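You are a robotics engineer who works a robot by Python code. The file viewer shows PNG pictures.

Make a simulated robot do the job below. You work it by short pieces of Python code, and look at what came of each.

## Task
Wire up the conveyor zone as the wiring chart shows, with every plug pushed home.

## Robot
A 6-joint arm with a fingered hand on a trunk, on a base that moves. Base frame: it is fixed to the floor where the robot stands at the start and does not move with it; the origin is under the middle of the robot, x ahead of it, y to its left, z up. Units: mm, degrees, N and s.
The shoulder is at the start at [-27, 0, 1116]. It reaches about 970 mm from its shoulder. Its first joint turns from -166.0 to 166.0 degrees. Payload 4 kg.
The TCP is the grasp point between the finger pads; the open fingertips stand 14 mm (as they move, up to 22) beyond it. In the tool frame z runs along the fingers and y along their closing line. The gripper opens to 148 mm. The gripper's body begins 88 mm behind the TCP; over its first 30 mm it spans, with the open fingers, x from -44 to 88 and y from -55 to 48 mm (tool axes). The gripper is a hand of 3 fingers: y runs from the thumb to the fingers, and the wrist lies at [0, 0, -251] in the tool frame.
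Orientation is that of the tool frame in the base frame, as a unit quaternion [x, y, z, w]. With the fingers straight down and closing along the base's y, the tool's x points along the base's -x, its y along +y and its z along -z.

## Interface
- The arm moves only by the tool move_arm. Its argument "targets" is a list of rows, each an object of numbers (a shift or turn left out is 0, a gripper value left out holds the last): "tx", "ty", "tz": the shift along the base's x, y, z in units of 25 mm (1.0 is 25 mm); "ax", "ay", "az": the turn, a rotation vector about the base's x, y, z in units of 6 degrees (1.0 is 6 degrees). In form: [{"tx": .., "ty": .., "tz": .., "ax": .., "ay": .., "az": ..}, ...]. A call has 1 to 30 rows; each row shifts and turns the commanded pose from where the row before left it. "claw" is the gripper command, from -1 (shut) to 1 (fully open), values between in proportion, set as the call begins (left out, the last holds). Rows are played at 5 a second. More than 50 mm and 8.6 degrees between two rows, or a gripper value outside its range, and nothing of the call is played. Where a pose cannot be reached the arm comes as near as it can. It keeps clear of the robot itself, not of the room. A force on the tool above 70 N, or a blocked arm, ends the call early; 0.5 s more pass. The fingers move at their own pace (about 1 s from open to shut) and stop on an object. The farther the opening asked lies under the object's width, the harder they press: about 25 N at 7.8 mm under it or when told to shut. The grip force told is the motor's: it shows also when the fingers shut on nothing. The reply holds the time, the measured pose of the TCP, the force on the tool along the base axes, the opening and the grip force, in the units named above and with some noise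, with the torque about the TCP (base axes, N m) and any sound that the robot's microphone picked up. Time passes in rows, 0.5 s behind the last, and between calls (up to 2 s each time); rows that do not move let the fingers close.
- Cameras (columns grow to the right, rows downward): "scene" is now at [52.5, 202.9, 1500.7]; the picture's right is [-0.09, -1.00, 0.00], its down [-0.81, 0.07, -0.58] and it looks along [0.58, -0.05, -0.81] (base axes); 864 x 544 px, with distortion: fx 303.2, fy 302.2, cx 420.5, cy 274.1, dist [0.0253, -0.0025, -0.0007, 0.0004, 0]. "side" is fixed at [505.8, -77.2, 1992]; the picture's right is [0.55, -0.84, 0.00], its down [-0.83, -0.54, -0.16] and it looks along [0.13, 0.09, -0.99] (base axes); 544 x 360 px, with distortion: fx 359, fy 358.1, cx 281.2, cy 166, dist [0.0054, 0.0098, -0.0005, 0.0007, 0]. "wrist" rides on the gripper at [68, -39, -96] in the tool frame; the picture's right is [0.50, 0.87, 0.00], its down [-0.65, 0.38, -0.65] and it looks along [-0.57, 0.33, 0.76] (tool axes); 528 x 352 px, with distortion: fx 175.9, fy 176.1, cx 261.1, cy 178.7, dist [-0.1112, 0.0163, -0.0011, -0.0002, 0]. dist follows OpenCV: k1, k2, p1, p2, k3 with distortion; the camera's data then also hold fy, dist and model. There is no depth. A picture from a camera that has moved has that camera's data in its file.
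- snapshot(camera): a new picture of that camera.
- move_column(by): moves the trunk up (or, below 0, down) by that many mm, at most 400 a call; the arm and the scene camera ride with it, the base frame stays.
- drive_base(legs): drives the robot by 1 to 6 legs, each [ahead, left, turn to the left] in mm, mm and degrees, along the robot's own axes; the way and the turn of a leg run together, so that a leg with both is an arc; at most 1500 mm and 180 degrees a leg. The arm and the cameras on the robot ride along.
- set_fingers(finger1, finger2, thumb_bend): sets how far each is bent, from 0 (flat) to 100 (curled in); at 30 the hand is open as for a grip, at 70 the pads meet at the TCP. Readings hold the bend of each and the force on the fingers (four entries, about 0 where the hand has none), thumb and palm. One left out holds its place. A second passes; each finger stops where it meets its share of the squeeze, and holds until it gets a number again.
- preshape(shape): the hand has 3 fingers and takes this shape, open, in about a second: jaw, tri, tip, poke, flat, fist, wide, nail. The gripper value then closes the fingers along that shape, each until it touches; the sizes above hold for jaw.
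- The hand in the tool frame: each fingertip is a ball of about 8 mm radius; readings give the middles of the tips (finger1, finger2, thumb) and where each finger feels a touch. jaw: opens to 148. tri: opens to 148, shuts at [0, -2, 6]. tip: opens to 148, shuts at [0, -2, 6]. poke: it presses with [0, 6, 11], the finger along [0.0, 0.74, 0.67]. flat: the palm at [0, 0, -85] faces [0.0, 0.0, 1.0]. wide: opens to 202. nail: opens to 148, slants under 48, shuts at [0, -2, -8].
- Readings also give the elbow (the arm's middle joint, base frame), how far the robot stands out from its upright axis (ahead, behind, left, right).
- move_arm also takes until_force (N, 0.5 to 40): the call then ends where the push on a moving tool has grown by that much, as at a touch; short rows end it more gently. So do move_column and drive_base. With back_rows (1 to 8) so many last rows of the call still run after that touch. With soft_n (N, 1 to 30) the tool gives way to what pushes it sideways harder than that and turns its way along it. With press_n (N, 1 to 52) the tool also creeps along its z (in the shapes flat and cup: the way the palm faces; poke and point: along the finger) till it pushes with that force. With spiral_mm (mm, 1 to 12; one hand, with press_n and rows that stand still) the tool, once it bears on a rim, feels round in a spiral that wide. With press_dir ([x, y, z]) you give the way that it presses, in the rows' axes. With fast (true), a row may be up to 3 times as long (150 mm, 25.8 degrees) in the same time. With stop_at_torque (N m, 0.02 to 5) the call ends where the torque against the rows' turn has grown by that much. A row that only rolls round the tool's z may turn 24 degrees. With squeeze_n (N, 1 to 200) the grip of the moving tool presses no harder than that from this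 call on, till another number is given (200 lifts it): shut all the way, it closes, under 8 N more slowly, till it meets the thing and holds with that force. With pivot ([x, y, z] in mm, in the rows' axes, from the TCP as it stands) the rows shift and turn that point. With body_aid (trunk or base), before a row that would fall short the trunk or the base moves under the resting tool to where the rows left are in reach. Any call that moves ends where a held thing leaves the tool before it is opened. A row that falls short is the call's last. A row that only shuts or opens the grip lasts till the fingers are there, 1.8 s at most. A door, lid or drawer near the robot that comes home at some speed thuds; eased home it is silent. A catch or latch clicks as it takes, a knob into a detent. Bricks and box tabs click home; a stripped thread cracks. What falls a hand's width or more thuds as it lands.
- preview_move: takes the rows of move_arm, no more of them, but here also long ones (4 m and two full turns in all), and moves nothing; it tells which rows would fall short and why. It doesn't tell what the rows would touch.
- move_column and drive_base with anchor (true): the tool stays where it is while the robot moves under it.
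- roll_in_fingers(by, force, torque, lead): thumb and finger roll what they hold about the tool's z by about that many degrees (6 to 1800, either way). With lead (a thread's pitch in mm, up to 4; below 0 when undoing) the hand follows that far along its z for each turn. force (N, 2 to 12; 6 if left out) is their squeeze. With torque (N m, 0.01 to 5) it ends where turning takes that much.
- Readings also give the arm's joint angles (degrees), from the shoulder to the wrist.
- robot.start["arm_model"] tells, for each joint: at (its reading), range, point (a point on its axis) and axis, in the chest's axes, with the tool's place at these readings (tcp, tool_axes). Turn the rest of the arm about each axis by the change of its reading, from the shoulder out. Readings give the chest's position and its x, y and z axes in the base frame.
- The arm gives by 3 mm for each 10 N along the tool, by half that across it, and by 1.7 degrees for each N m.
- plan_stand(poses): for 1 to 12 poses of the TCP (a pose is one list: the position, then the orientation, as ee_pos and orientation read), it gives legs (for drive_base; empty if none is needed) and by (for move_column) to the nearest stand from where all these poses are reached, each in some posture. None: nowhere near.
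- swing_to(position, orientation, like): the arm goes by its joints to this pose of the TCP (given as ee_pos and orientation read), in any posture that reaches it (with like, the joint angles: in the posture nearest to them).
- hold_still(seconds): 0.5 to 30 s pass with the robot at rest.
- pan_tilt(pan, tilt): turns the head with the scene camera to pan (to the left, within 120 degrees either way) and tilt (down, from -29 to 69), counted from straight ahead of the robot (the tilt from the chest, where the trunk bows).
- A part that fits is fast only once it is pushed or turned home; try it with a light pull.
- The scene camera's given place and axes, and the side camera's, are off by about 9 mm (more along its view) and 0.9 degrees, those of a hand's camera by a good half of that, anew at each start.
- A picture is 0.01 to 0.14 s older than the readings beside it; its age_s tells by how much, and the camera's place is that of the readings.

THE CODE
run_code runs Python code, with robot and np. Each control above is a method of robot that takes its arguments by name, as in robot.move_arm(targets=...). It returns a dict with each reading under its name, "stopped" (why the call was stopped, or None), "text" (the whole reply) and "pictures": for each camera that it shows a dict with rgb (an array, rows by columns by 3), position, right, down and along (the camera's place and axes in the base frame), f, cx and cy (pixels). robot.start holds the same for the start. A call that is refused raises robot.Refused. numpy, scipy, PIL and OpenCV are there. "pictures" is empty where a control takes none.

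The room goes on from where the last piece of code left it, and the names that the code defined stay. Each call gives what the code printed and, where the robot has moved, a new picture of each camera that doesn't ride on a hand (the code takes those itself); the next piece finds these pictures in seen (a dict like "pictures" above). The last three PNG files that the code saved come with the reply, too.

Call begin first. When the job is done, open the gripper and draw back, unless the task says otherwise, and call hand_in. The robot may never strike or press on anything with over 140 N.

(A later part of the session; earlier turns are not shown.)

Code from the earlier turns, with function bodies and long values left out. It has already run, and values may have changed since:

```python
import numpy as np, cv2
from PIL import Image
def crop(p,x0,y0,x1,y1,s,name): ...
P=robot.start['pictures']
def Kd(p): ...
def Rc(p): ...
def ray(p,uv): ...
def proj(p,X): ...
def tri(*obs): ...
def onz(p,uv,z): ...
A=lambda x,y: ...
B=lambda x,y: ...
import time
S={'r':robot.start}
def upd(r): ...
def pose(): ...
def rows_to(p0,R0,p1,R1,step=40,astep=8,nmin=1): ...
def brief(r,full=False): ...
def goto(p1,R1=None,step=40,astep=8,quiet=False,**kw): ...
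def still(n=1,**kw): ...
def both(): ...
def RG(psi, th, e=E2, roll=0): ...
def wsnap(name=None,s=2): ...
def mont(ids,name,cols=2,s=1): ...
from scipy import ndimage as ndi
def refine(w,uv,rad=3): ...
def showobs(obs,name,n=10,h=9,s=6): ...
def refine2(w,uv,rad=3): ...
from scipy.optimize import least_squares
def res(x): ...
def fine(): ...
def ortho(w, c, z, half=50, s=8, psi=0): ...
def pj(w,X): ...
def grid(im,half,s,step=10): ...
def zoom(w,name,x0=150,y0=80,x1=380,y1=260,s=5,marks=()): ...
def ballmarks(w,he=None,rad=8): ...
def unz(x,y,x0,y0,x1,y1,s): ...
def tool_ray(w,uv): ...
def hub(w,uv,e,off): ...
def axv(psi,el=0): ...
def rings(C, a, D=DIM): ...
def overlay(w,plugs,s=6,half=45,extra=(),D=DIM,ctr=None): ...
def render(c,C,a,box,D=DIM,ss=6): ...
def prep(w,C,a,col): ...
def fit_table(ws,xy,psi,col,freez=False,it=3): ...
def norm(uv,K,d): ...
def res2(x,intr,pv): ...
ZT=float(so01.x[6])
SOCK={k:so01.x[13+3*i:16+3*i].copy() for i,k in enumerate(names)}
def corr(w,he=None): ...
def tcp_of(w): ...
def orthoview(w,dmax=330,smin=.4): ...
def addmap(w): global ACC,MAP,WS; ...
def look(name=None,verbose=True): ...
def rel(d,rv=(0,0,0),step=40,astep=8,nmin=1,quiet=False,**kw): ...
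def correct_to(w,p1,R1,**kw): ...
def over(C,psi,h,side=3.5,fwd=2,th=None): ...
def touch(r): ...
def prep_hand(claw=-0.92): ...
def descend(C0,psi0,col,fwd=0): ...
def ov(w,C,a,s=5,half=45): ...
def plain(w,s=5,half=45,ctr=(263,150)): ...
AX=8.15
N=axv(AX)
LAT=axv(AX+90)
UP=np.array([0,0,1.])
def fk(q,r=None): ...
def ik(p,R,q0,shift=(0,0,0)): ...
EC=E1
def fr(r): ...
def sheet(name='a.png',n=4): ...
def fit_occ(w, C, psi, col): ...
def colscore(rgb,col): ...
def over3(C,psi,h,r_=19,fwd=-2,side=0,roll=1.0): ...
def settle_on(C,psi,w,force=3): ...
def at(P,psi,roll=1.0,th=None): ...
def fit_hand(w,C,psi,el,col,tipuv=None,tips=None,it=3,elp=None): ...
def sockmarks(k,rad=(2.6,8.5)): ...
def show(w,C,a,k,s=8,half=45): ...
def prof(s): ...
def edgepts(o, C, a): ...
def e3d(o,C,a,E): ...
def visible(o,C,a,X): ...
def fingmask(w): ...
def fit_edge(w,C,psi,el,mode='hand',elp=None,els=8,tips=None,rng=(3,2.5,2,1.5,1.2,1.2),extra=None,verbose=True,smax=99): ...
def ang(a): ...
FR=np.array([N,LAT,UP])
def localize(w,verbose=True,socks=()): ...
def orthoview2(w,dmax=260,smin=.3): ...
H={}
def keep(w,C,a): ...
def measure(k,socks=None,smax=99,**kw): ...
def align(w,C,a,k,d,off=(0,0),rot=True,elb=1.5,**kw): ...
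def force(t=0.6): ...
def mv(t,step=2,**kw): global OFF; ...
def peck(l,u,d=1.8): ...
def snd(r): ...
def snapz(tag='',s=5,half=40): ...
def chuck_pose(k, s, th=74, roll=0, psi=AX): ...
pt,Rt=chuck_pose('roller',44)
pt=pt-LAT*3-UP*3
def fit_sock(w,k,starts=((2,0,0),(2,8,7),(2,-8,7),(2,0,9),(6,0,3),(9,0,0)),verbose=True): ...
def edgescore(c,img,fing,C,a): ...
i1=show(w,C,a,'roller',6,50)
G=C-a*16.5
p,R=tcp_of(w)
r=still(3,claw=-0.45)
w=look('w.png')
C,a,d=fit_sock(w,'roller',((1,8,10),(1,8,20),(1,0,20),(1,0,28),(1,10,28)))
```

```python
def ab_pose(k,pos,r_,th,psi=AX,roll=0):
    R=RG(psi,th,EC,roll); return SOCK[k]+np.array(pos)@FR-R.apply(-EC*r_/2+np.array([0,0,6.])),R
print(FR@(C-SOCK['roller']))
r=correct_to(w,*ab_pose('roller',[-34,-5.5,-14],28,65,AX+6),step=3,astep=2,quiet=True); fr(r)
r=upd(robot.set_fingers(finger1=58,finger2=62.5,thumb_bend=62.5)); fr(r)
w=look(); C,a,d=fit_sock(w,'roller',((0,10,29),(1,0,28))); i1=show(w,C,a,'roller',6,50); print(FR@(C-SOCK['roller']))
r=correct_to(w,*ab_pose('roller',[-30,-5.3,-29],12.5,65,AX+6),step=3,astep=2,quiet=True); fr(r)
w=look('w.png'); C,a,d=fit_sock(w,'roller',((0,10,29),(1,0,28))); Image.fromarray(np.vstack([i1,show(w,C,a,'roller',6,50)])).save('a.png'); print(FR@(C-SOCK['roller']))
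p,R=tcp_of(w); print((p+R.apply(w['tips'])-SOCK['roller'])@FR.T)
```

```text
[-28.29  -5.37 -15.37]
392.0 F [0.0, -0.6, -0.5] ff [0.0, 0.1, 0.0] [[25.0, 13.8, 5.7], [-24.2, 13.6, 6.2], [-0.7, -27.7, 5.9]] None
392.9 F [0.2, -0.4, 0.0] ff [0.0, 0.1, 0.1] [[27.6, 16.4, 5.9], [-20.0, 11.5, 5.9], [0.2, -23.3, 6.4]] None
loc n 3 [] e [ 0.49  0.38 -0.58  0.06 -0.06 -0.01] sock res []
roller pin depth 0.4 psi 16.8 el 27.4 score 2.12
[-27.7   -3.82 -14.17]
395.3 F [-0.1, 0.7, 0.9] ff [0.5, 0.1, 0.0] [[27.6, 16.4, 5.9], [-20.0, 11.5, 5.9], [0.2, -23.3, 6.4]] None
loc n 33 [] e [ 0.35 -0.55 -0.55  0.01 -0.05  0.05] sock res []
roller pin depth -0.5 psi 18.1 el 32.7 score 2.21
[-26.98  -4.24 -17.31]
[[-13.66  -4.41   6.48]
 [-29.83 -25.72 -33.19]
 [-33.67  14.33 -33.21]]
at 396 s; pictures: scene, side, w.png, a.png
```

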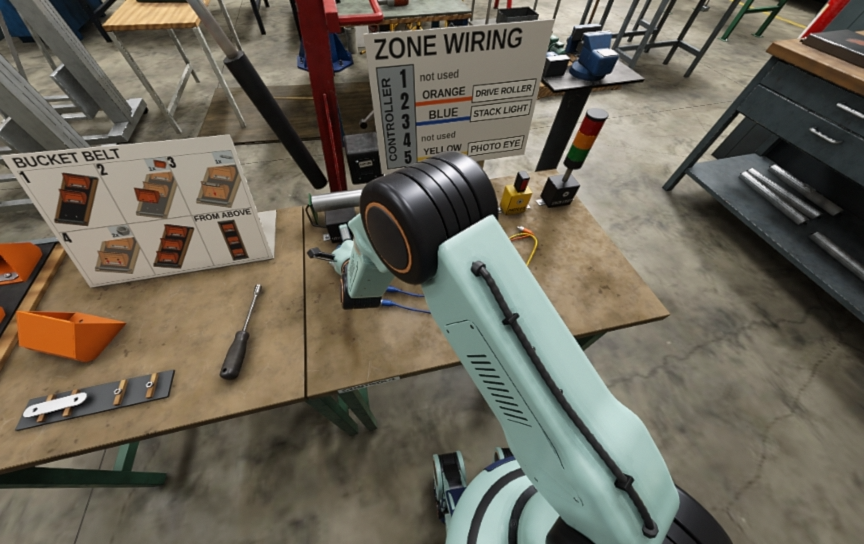

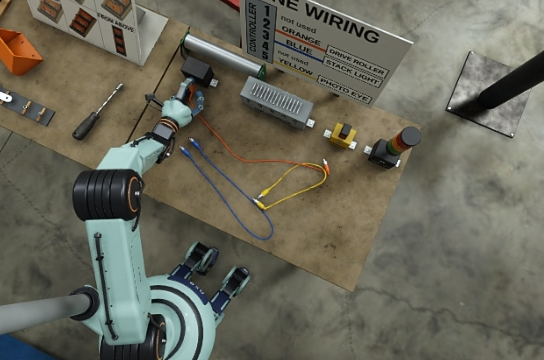

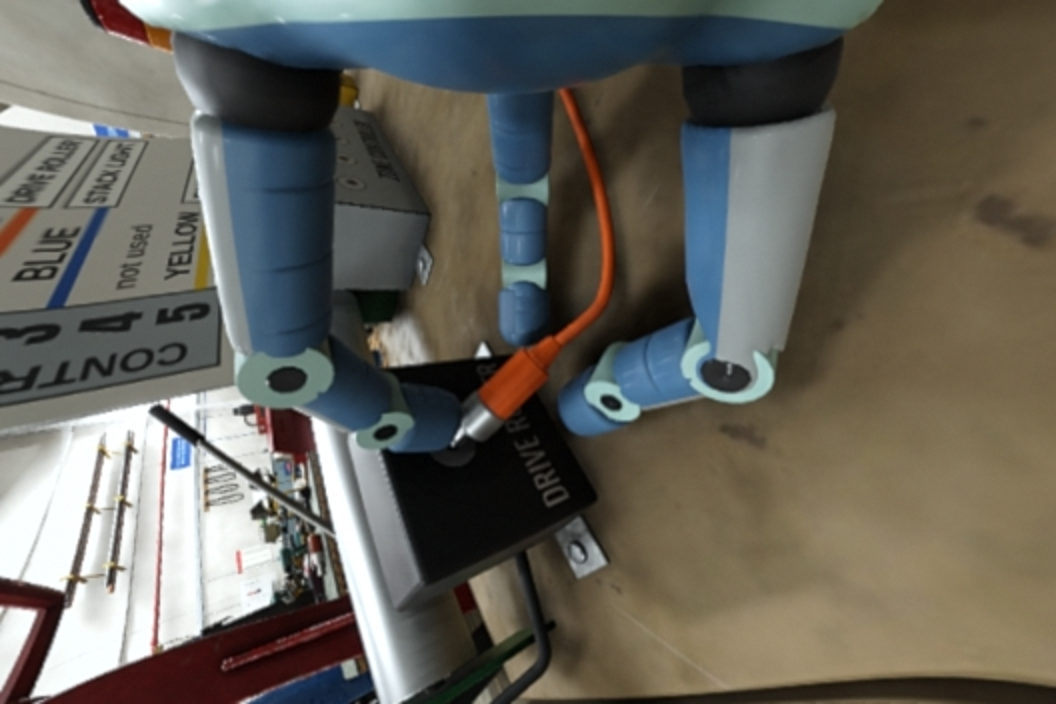

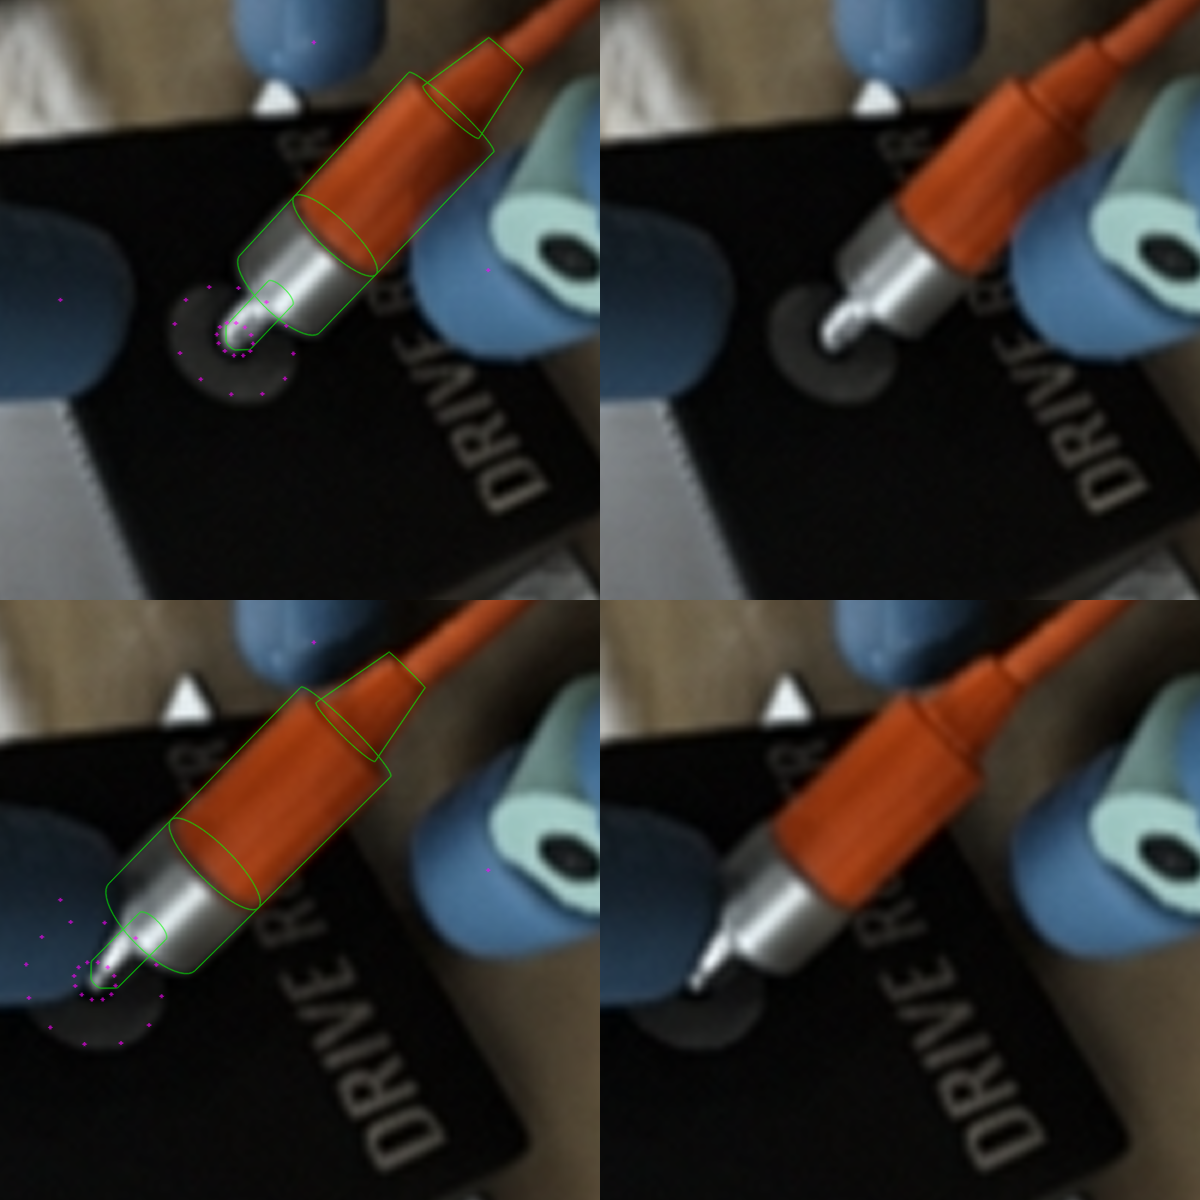

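```python
ims=[]
r=upd(robot.set_fingers(finger1=55)); fr(r)
r=upd(robot.set_fingers(finger2=67.5,thumb_bend=67.5)); fr(r); snapz('cradle',5,50)
w=look(verbose=False)
r=correct_to(w,*ab_pose('roller',[-31,-3.5,-19],12.5,68,AX+4),step=2,astep=1,quiet=True); fr(r)
w=look(verbose=False); C,a,d=fit_sock(w,'roller',((0,10,29),(1,8,15),(1,5,8))); snapz('up',5,50)
sheet(n=2)
```

```text
396.7 F [-0.2, 0.0, -0.6] ff [0.1, 0.0, 0.1] [[30.6, 18.1, 6.0], [-20.0, 11.5, 5.9], [0.2, -23.3, 6.4]] None
398.0 F [-0.1, -0.7, 0.0] ff [0.0, 0.2, 0.1] [[30.6, 18.1, 6.0], [-8.5, 6.0, 4.9], [0.3, -12.1, 5.4]] None
400.3 F [0.7, 0.3, -0.2] ff [0.0, 0.2, 0.2] [[30.6, 18.1, 6.0], [-11.2, 7.0, 5.9], [-0.2, -14.4, 6.3]] None
roller pin depth 2.6 psi 23.3 el 19.6 score 1.33
at 401 s; pictures: scene, side, a.png
```

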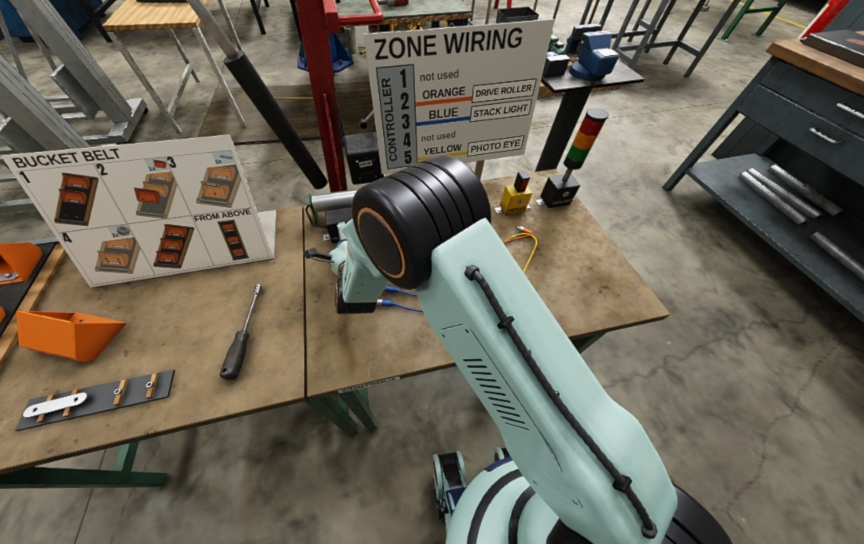

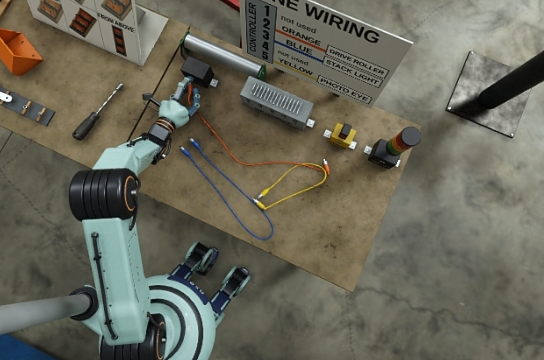

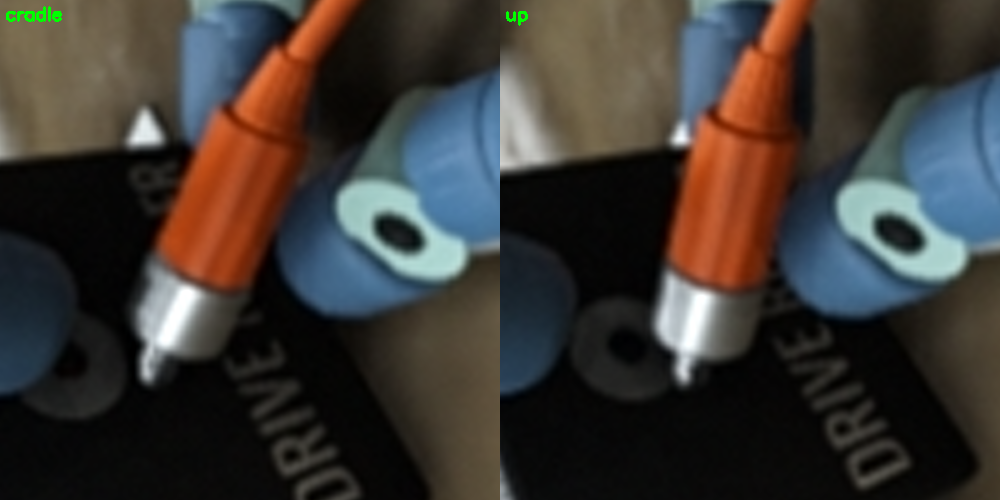

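```python
def fit_multi(w,inits,mode='hand',**kw):
    best=None; c=corr(w); img=np.sqrt(w['rgb'].astype(np.float32)+2); fing=fingmask(w)
    for C,ps,el in inits:
        C,a=fit_edge(w,C,ps,el,mode,verbose=False,**kw); sc=edgescore(c,img,fing,C,a)
        if best is None or sc>best[0]: best=(sc,C,a)
    sc,C,a=best; return fit_edge(w,C,*ang(a),mode,**{**kw,'rng':(1.2,)})
w=look(verbose=False); p,R=tcp_of(w); T=p+R.apply(w['tips']); M=T[1:].mean(0)
C,a=fit_multi(w,[(M+UP*u+N*f_,AX+4,el) for u in(6,10) for f_ in(0,4) for el in(0,-8,-16)],'free',els=30)
print(FR@(C+a*32-SOCK['roller']),'angle to z',np.degrees(np.arccos(a@R.apply([0,0,1]))),R.inv().apply(C-p))
Image.fromarray(show(w,C,a,'roller',7,50)).save('a.png')
```

```text
C [703.82 413.85 906.07] psi 16.9 el -5.7 tips axial [4.3 6.4] dist [21.0, 16.3] up [-13.7 -15. ] n 136 rms 0.37 sd [0.8 0.4 0.5 0.9 0.8]
[-3.75  5.41 -8.25] angle to z 16.939040792365315 [ 6.33 -1.21 -3.28]
at 402 s; pictures: scene, side, a.png
```

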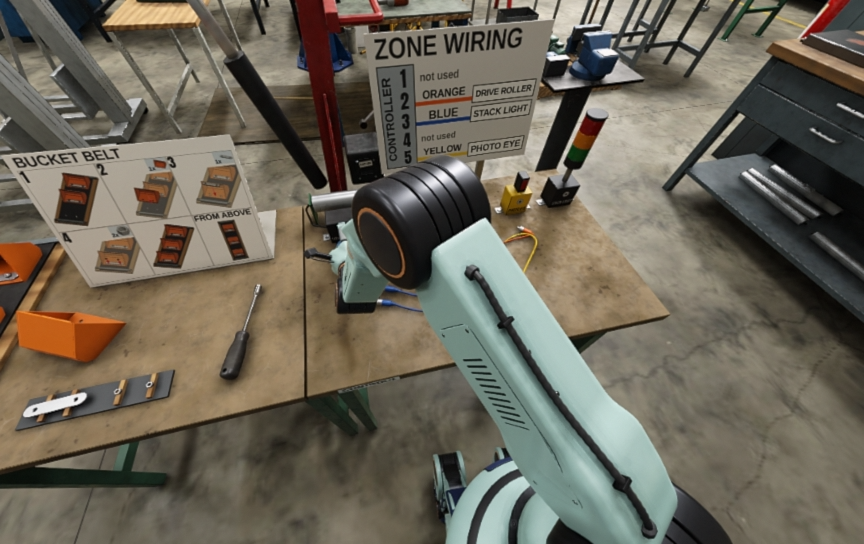

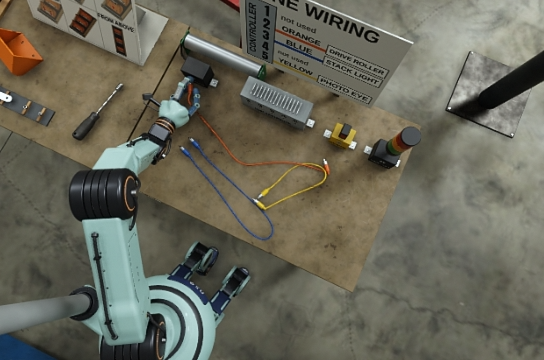

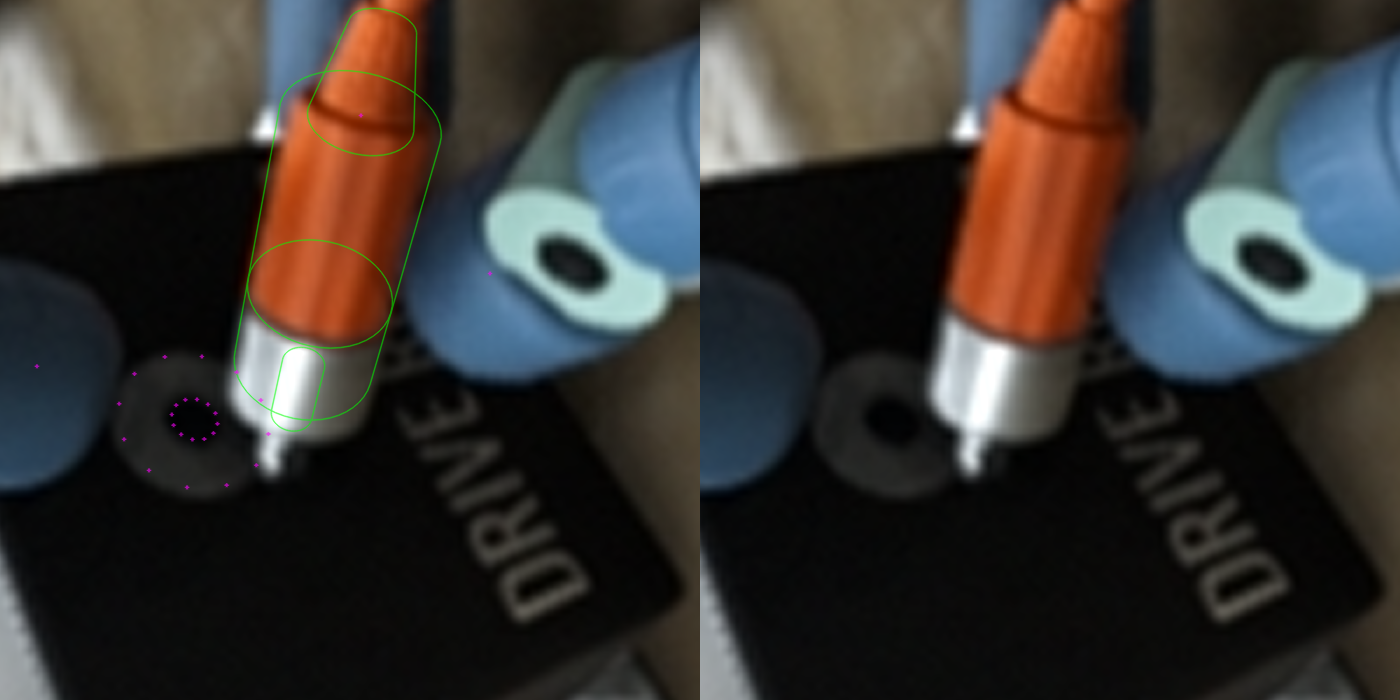

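```python
ims=[]
r=upd(robot.set_fingers(finger1=64)); fr(r); snapz('C',5,50)
r=still(4,claw=-1,squeeze_n=12); fr(r); print(touch(r)); snapz('12',5,50)
r=rel(-N*6+UP*6,step=2,quiet=True); fr(r); snapz('back',5,50)
r=upd(robot.hold_still(seconds=2)); fr(r); sheet(n=3)
```

```text
402.6 F [0.7, -0.6, 0.2] ff [0.2, 0.2, 0.3] [[18.0, 9.6, 6.3], [-11.2, 7.0, 5.9], [-0.2, -14.4, 6.3]] None
404.2 F [-0.3, -0.1, -0.4] ff [12.4, 10.7, 13.4] [[14.3, 9.2, 7.4], [-8.5, 4.8, 5.3], [-0.3, -10.4, 4.9]] None
['touch: [[11.5, 6.0, 8.2], [-3.0, 3.7, 4.0], [2.5, -4.9, 5.9]]']
406.0 F [0.2, -0.1, -0.2] ff [12.0, 10.8, 13.1] [[14.3, 9.2, 7.4], [-8.5, 4.8, 5.3], [-0.3, -10.4, 4.9]] None
408.5 F [0.3, -0.2, -0.7] ff [12.2, 10.8, 13.0] [[14.3, 9.2, 7.4], [-8.5, 4.8, 5.3], [-0.3, -10.4, 4.9]] None
at 409 s; pictures: scene, side, a.png
```

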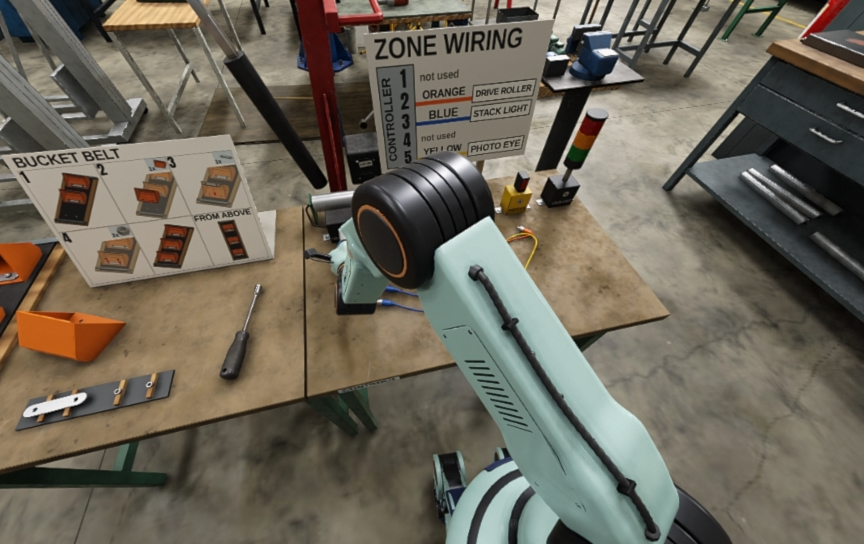

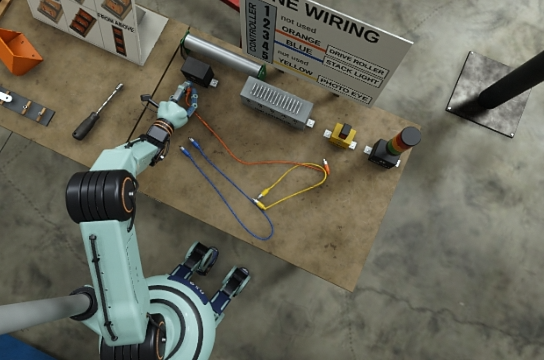

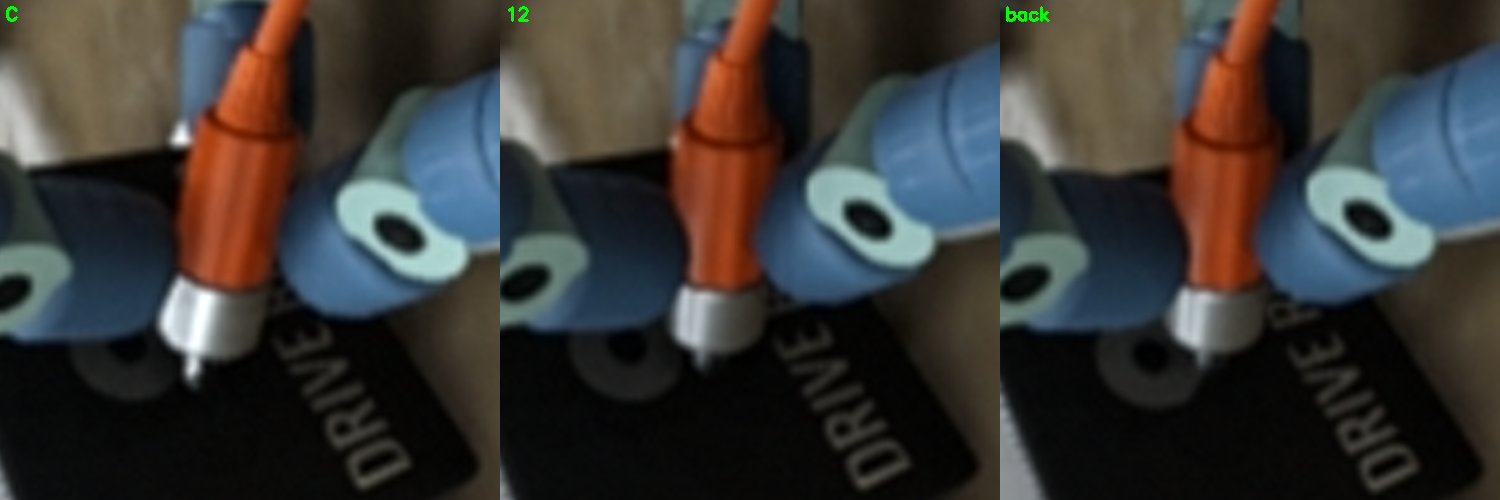

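```python
def fit_chuck(w,inits=None,verbose=True,smax=99):
    p,R=tcp_of(w); T=p+R.apply(w['tips']); z=R.apply([0,0,1.])
    ex=lambda C,a:[(np.linalg.norm(np.cross(t-C,a))-12.0)/.7 for t in T]
    if inits is None:
        cen=T.mean(0); inits=[]
        for s in(-6,-2,2):
            for de in (0,8):
                ps,el=ang(z); inits.append((cen+z*s,ps,el+de))
    C,a=fit_multi(w,inits,'free',els=30,extra=ex,smax=smax)
    at_=R.inv().apply(a); print('   in tool',R.inv().apply(C-p).round(1),'tilt up %.1f left %.1f'%(np.degrees(at_@EC),np.degrees(at_@np.cross(EC,[0,0,1]))),'axial',((T-C)@a).round(1))
    return C,a
w=localize(wsnap(),True,('roller',)); C,a=fit_chuck(w); keep(w,C,a); print(FR@(C+a*32-SOCK['roller']))
Image.fromarray(show(w,C,a,'roller',7,50)).save('a.png')
s=robot.snapshot(camera='scene')['pictures']['scene']; crop(s,270,200,430,340,6,'b.png')
```

```text
loc n 2 ['roller'] e [ 0.93  0.45 -0.13  0.05 -0.12 -0.02] sock res [0.03 0.01]
C [695.9  408.58 911.25] psi 9.3 el -16.7 tips axial [10.6  9.3] dist [12.4, 13.1] up [-11.7 -12.1] n 82 rms 0.41 sd [0.8 0.4 0.5 0.6 0.5]
   in tool [ 3.1  1.3 -5.7] tilt up 5.2 left -2.6 axial [14.3 10.6  9.3]
[-13.17  -2.89  -9.11]
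at 409 s; pictures: scene, side, a.png, b.png
```

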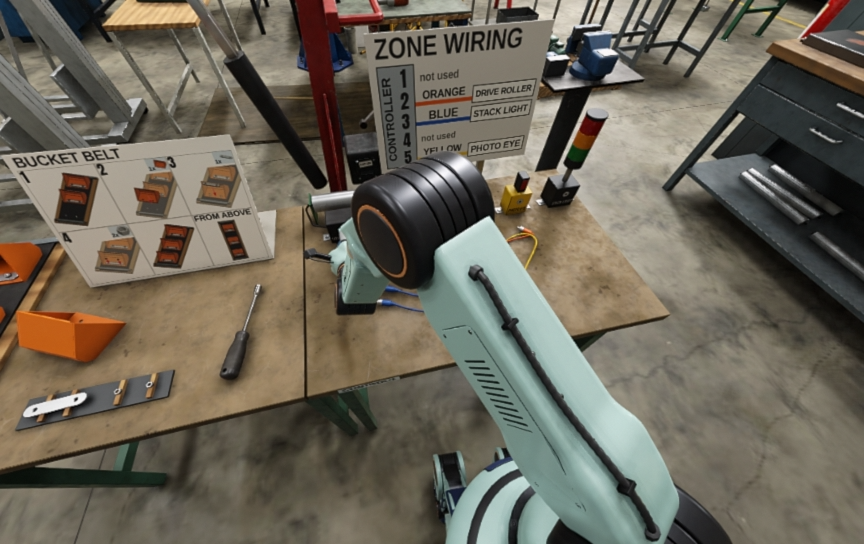

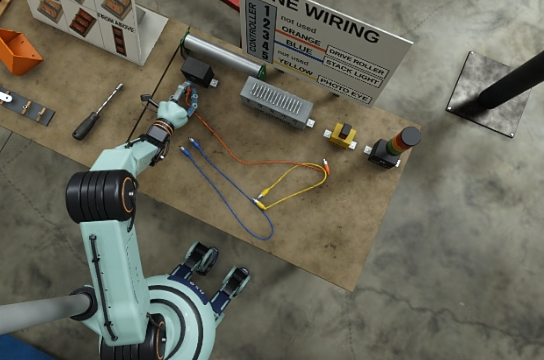

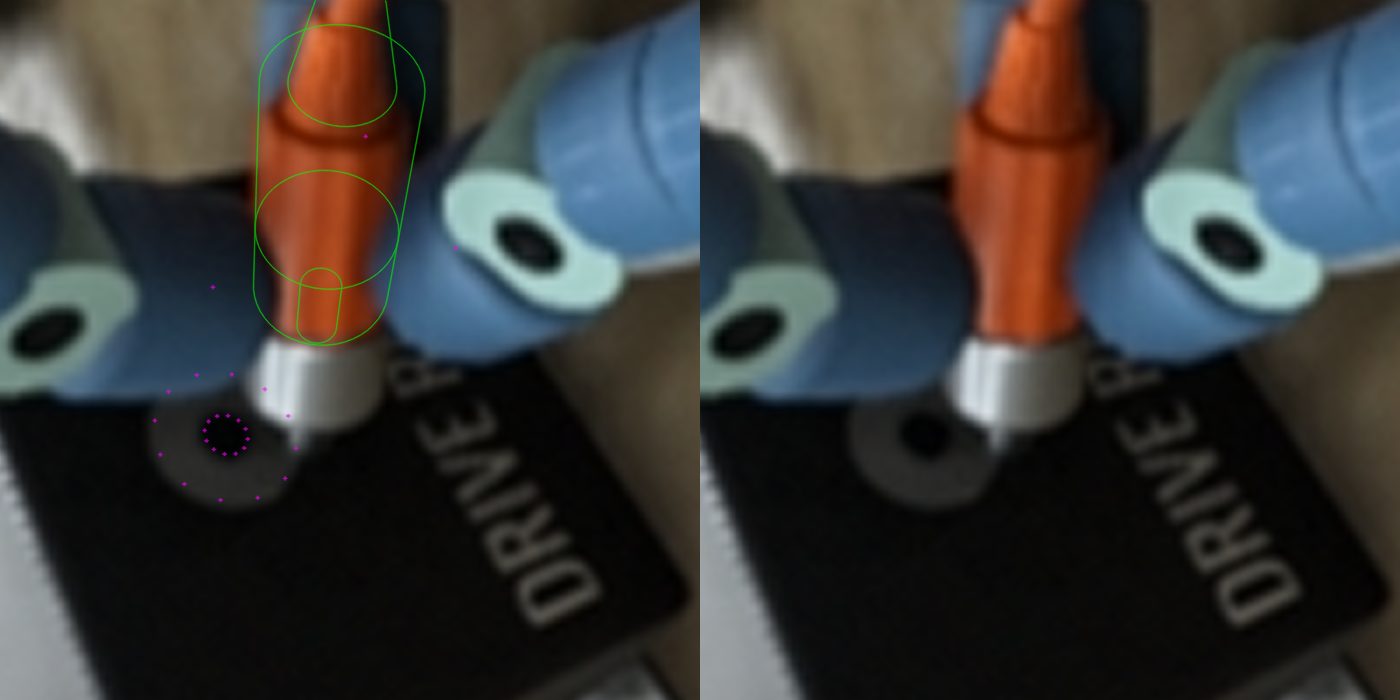

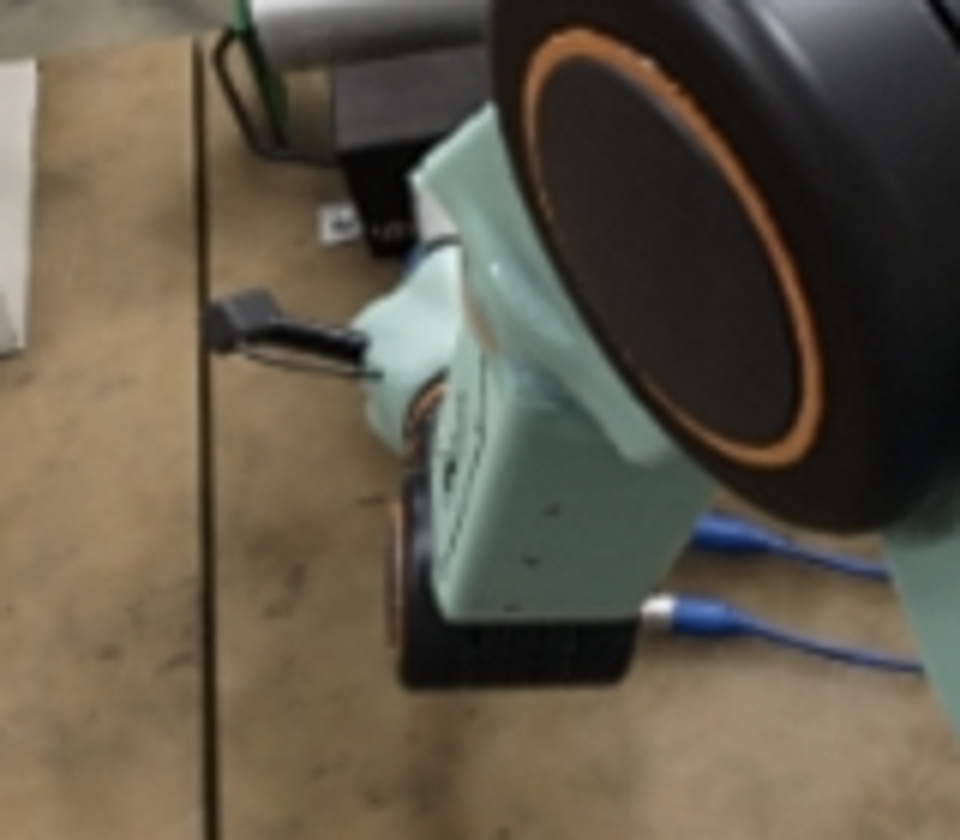

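```python
COL='orange'
def colerr(w,c,fing,C,a):
    c,b,sc,m=prep(w,C,a,COL); m=m&~fing[b[1]:b[3],b[0]:b[2]]; return ((render(c,C,a,b)-sc)[m]**2).mean()
def fit_multi(w,inits,mode='hand',**kw):
    res=[]; c=corr(w); img=np.sqrt(w['rgb'].astype(np.float32)+2); fing=fingmask(w)
    for C,ps,el in inits:
        C,a=fit_edge(w,C,ps,el,mode,verbose=False,**kw); res.append((edgescore(c,img,fing,C,a)-5*colerr(w,c,fing,C,a),C,a))
    res.sort(key=lambda t:-t[0]); sc,C,a=res[0]; print('   scores',[round(float(t[0]),2) for t in res][:6]); return fit_edge(w,C,*ang(a),mode,**{**kw,'rng':(1.2,)})
def fit_chuck(w,inits=None,smax=99):
    p,R=tcp_of(w); T=p+R.apply(w['tips']); z=R.apply([0,0,1.])
    ex=lambda C,a:[(np.linalg.norm(np.cross(t-C,a))-12.0)/.7 for t in T]
    if inits is None:
        cen=T.mean(0); ps,el=ang(z); inits=[(cen+z*s,ps,el+de) for s in(-4,0,4,8) for de in (0,10)]
    C,a=fit_multi(w,inits,'free',els=30,extra=ex,smax=smax)
    at_=R.inv().apply(a); print('   in tool',R.inv().apply(C-p).round(1),'tilt up %.1f left %.1f'%(np.degrees(at_@EC),np.degrees(at_@np.cross(EC,[0,0,1]))),'axial',((T-C)@a).round(1))
    return C,a
C,a=fit_chuck(w); keep(w,C,a); print(FR@(C+a*32-SOCK['roller']))
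Image.fromarray(show(w,C,a,'roller',7,50)).save('a.png')
```

```text
scores [1.52, 1.48, 1.28, 0.98, 0.94, 0.59]
C [703.42 410.92 908.59] psi 16.7 el -21.0 tips axial [1.8 2.7] dist [13.1, 11.9] up [-9.1 -9.4] n 117 rms 0.51 sd [0.7 0.3 0.5 0.9 0.6]
   in tool [3.8 0.9 2.6] tilt up 0.8 left 4.4 axial [4.8 1.8 2.7]
[ -6.5    2.18 -14.03]
at 409 s; pictures: a.png
```

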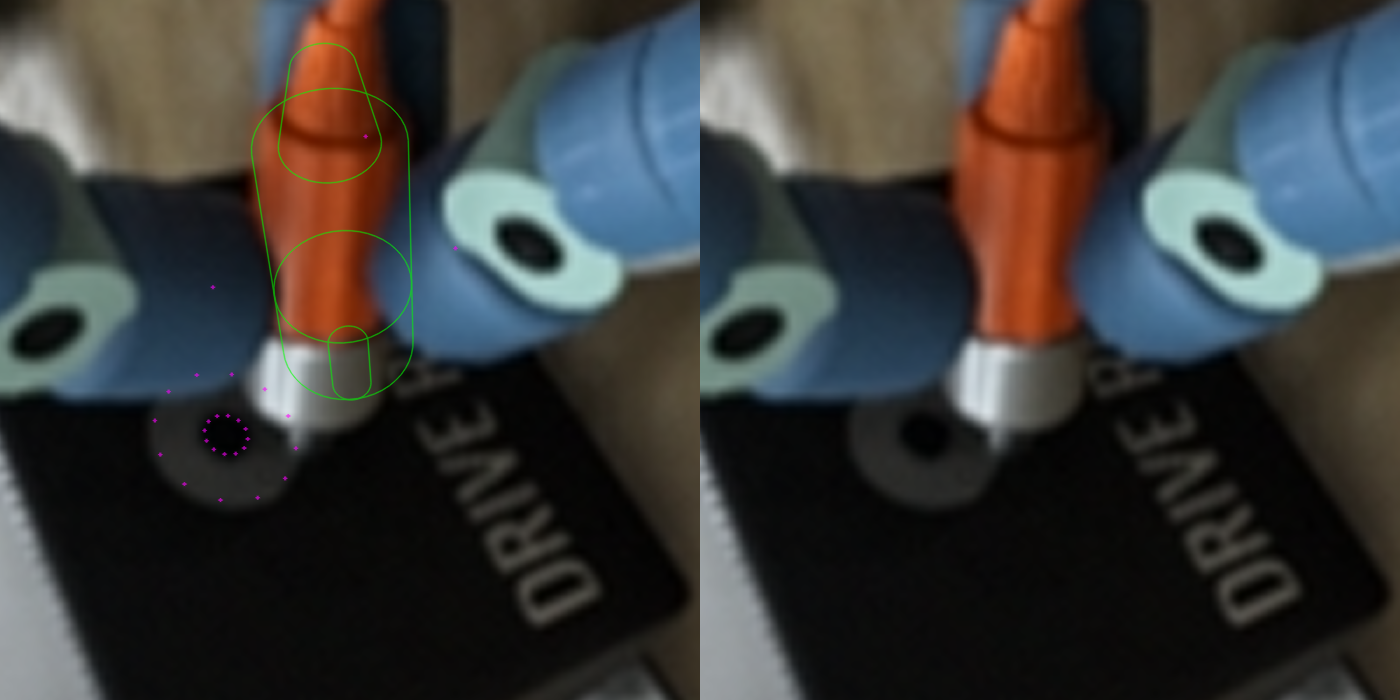

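```python
def fit_chuck(w,inits=None,smax=99,dist=12.0):
    p,R=tcp_of(w); T=p+R.apply(w['tips']); z=R.apply([0,0,1.])
    ex=lambda C,a:[(np.linalg.norm(np.cross(t-C,a))-dist)/.7 for t in T]
    if inits is None:
        c=corr(w); img=np.sqrt(w['rgb'].astype(np.float32)+2); fing=fingmask(w); ps,el=ang(z); cand=[]
        for dy in range(-16,25,5):
            for de in range(-8,37,5):
                a=axv(ps+dy,el+de); u=np.cross(a,UP);u/=np.linalg.norm(u);v=np.cross(a,u)
                x=least_squares(lambda x:ex(T.mean(0)+x[0]*u+x[1]*v,a),[0,0]).x; cen=T.mean(0)+x[0]*u+x[1]*v
                for s in range(-9,10,3): cand.append((colerr(w,c,fing,cen+a*s,a),cen+a*s,ps+dy,el+de))
        cand.sort(key=lambda t:t[0]); inits=[t[1:] for t in cand[:14]]
    C,a=fit_multi(w,inits,'free',els=30,extra=ex,smax=smax)
    at_=R.inv().apply(a); print('   in tool',R.inv().apply(C-p).round(1),'tilt up %.1f left %.1f'%(np.degrees(at_@EC),np.degrees(at_@np.cross(EC,[0,0,1]))),'axial',((T-C)@a).round(1))
    return C,a
t0=time.time();C,a=fit_chuck(w); keep(w,C,a); print(FR@(C+a*32-SOCK['roller']),time.time()-t0)
Image.fromarray(show(w,C,a,'roller',7,50)).save('a.png')
```

```text
scores [1.97, 1.96, 1.83, 1.57, 1.56, 1.53]
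C [703.83 409.8  908.71] psi 30.0 el -3.9 tips axial [-2.8  2. ] dist [12.2, 12.9] up [-9.2 -9.5] n 115 rms 0.42 sd [0.5 0.2 0.3 0.6 0.5]
   in tool [3.4 2.  2.7] tilt up 16.7 left 17.7 axial [ 7.8 -2.8  2. ]
[-6.16  8.48 -4.63] 12.06542420387268
at 409 s; pictures: a.png
```

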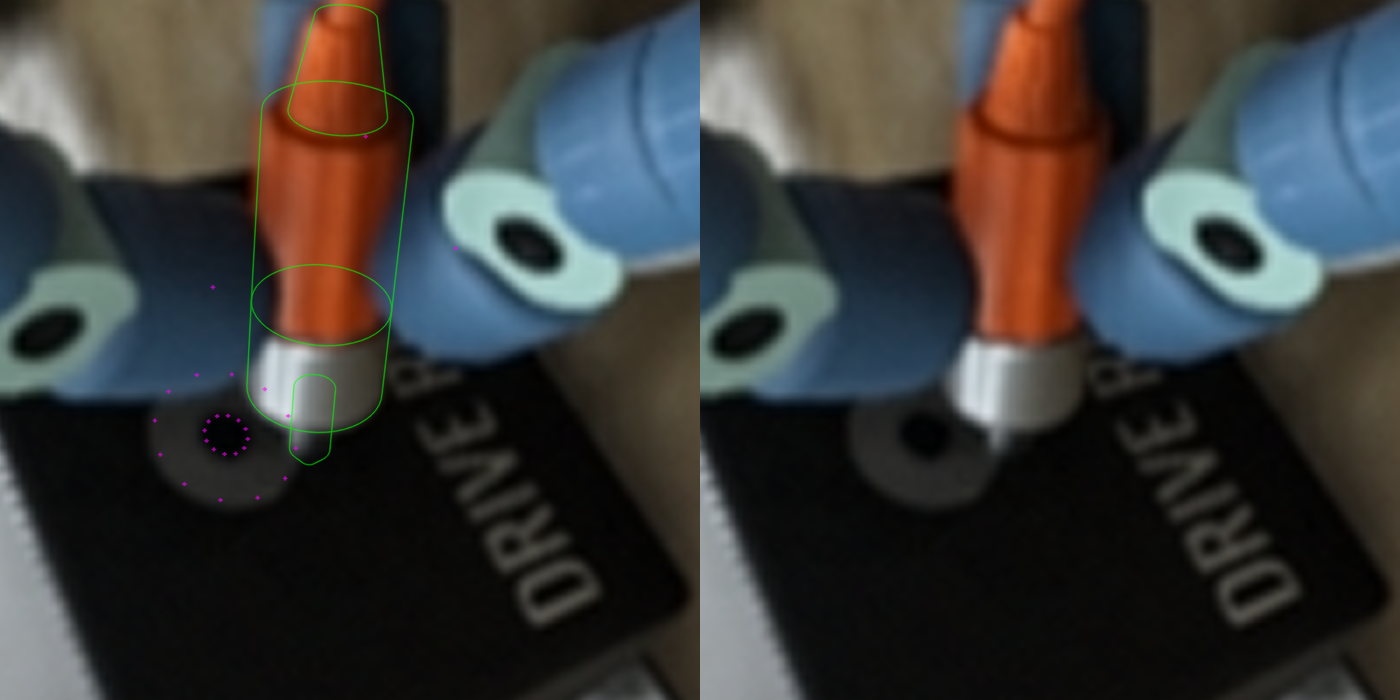

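```python
print('sign corner',onz(P['scene'],(262,225),ZT),onz(P['scene'],(263,186),ZT),'screwdriver',onz(P['scene'],(246,250),ZT),onz(P['scene'],(215,325),ZT))
def measure3(k,socks=None,smax=99):
    w=localize(wsnap(),True,(k,) if socks is None else socks); p,R=tcp_of(w); C=p+R.apply(H['C']);ps,el=ang(R.apply(H['a']))
    C,a=fit_chuck(w,[(C,ps,el),(C,ps+3,el+3),(C,ps-3,el-3)],smax); keep(w,C,a); e=FR@(C+a*32-SOCK[k]); print('   pin tip (in,left,up)',e.round(1)); return w,C,a,e
r=align(w,C,a,'roller',12,elb=0,step=3,astep=2); fr(r)
w,C,a,e=measure3('roller'); i1=show(w,C,a,'roller',6,50)
r=align(w,C,a,'roller',6,elb=0,step=2,astep=2); fr(r)
w,C,a,e=measure3('roller'); Image.fromarray(np.vstack([i1,show(w,C,a,'roller',6,50)])).save('a.png')
```

```text
sign corner [722.01 606.51 861.03] [900.86 639.81 861.03] screwdriver [628.71 629.45 861.03] [404.59 644.58 861.03]
411.7 F [-0.3, 0.0, 0.1] ff [12.3, 11.0, 12.8] [[14.3, 9.2, 7.4], [-6.8, 5.3, 5.3], [-0.3, -10.4, 4.9]] None
loc n 2 ['roller'] e [ 0.45 -0.53  0.87 -0.03 -0.1   0.03] sock res [ 0.04 -0.03]
   scores [1.96, 1.96, 1.94]
C [694.21 412.07 911.  ] psi 7.7 el -0.4 tips axial [-1.5  2.4] dist [11.6, 12.8] up [-8.1 -9.9] n 102 rms 0.43 sd [0.5 0.4 0.3 0.7 0.5]
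   in tool [3.8 1.6 1.9] tilt up 16.6 left 16.6 axial [ 8.4 -1.5  2.4]
   pin tip (in,left,up) [-13.   -0.   -0.4]
413.2 F [0.3, -0.3, -0.3] ff [12.3, 10.9, 12.9] [[14.3, 9.2, 7.4], [-6.8, 5.3, 5.3], [-0.3, -10.4, 4.9]] None
loc n 1 ['roller'] e [ 1.21  0.41  0.07  0.   -0.06  0.08] sock res [ 0.01 -0.06]
   scores [2.08, 2.08, 2.07]
C [700.97 413.96 911.75] psi 8.0 el -0.7 tips axial [-1.4  2.4] dist [11.6, 12.8] up [-8.1 -9.9] n 102 rms 0.43 sd [0.5 0.4 0.3 0.7 0.5]
   in tool [3.8 1.6 1.9] tilt up 16.3 left 16.5 axial [ 8.3 -1.4  2.4]
   pin tip (in,left,up) [-6.   1.   0.2]
at 414 s; pictures: scene, side, a.png
```

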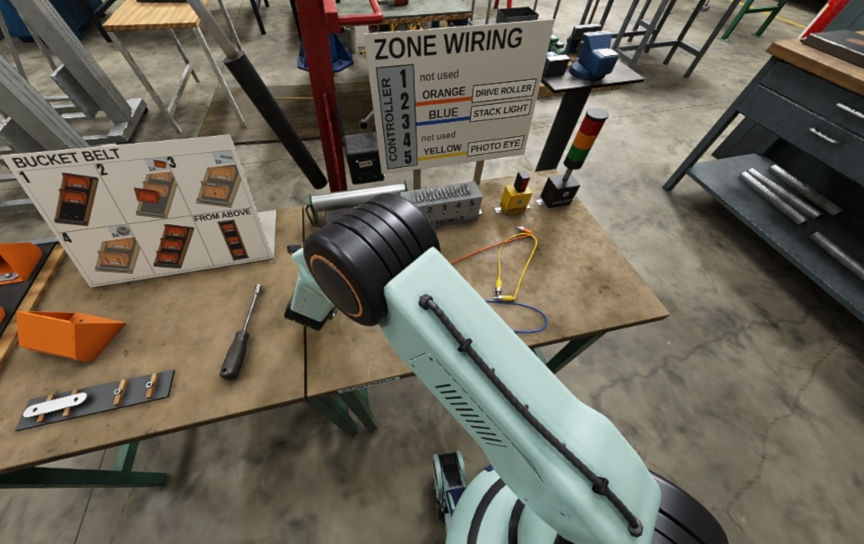

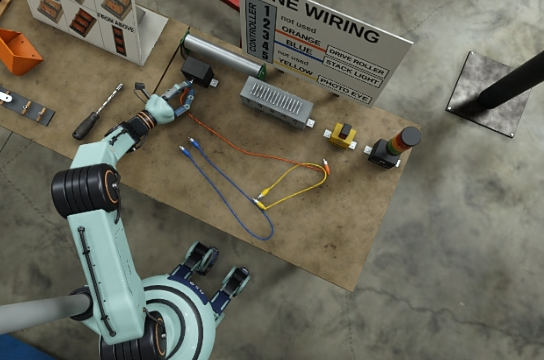

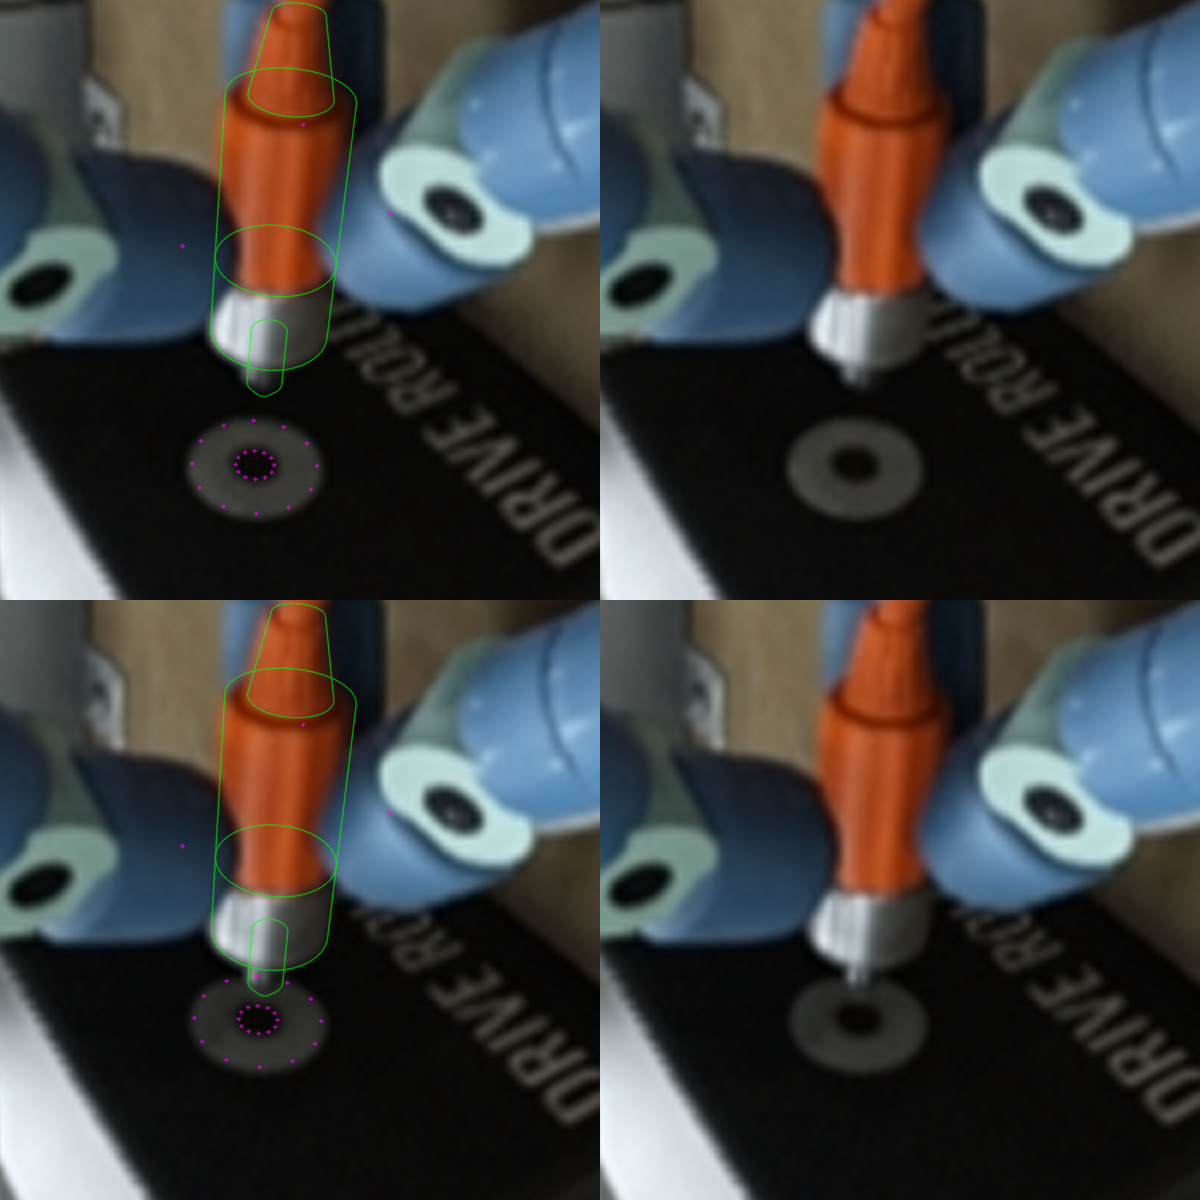

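```python
r=rel(-LAT*0.6+N*4,step=2,quiet=True); OFF=np.array([-2.,0,0]); ims=[]
for i in range(8):
    r=mv(OFF+[1.5,0,0]); F=force(.5); w=snapz('%.1f'%OFF[0]); print(OFF,'F',F.round(1),[S['r']['finger forces'][j] for j in(0,1,4)],snd(r),r['stopped'])
    if F[0]<-10 or r['stopped']: break
sheet()
```

```text
[-0.5  0.   0. ] F [ 0.3  0.  -0.4] [12.3, 10.9, 12.9] [] None
[1. 0. 0.] F [-0.   0.9  1.2] [13.3, 10.8, 13.2] [] None
[2.5 0.  0. ] F [-2.9  0.7  0.8] [13.2, 11.0, 13.8] [] None
[4. 0. 0.] F [-4.1  1.1  0.4] [13.1, 10.9, 13.9] [] None
[5.5 0.  0. ] F [-5.7  1.3  0. ] [13.3, 11.0, 14.3] [] None
[7. 0. 0.] F [-6.2  1.3  0.6] [13.5, 11.0, 14.4] [] None
[8.5 0.  0. ] F [-9.1  0.8  1.8] [14.0, 11.4, 14.7] [] None
[10.  0.  0.] F [-10.3   0.9   0.6] [14.1, 11.4, 15.0] [] None
at 426 s; pictures: scene, side, a.png
```

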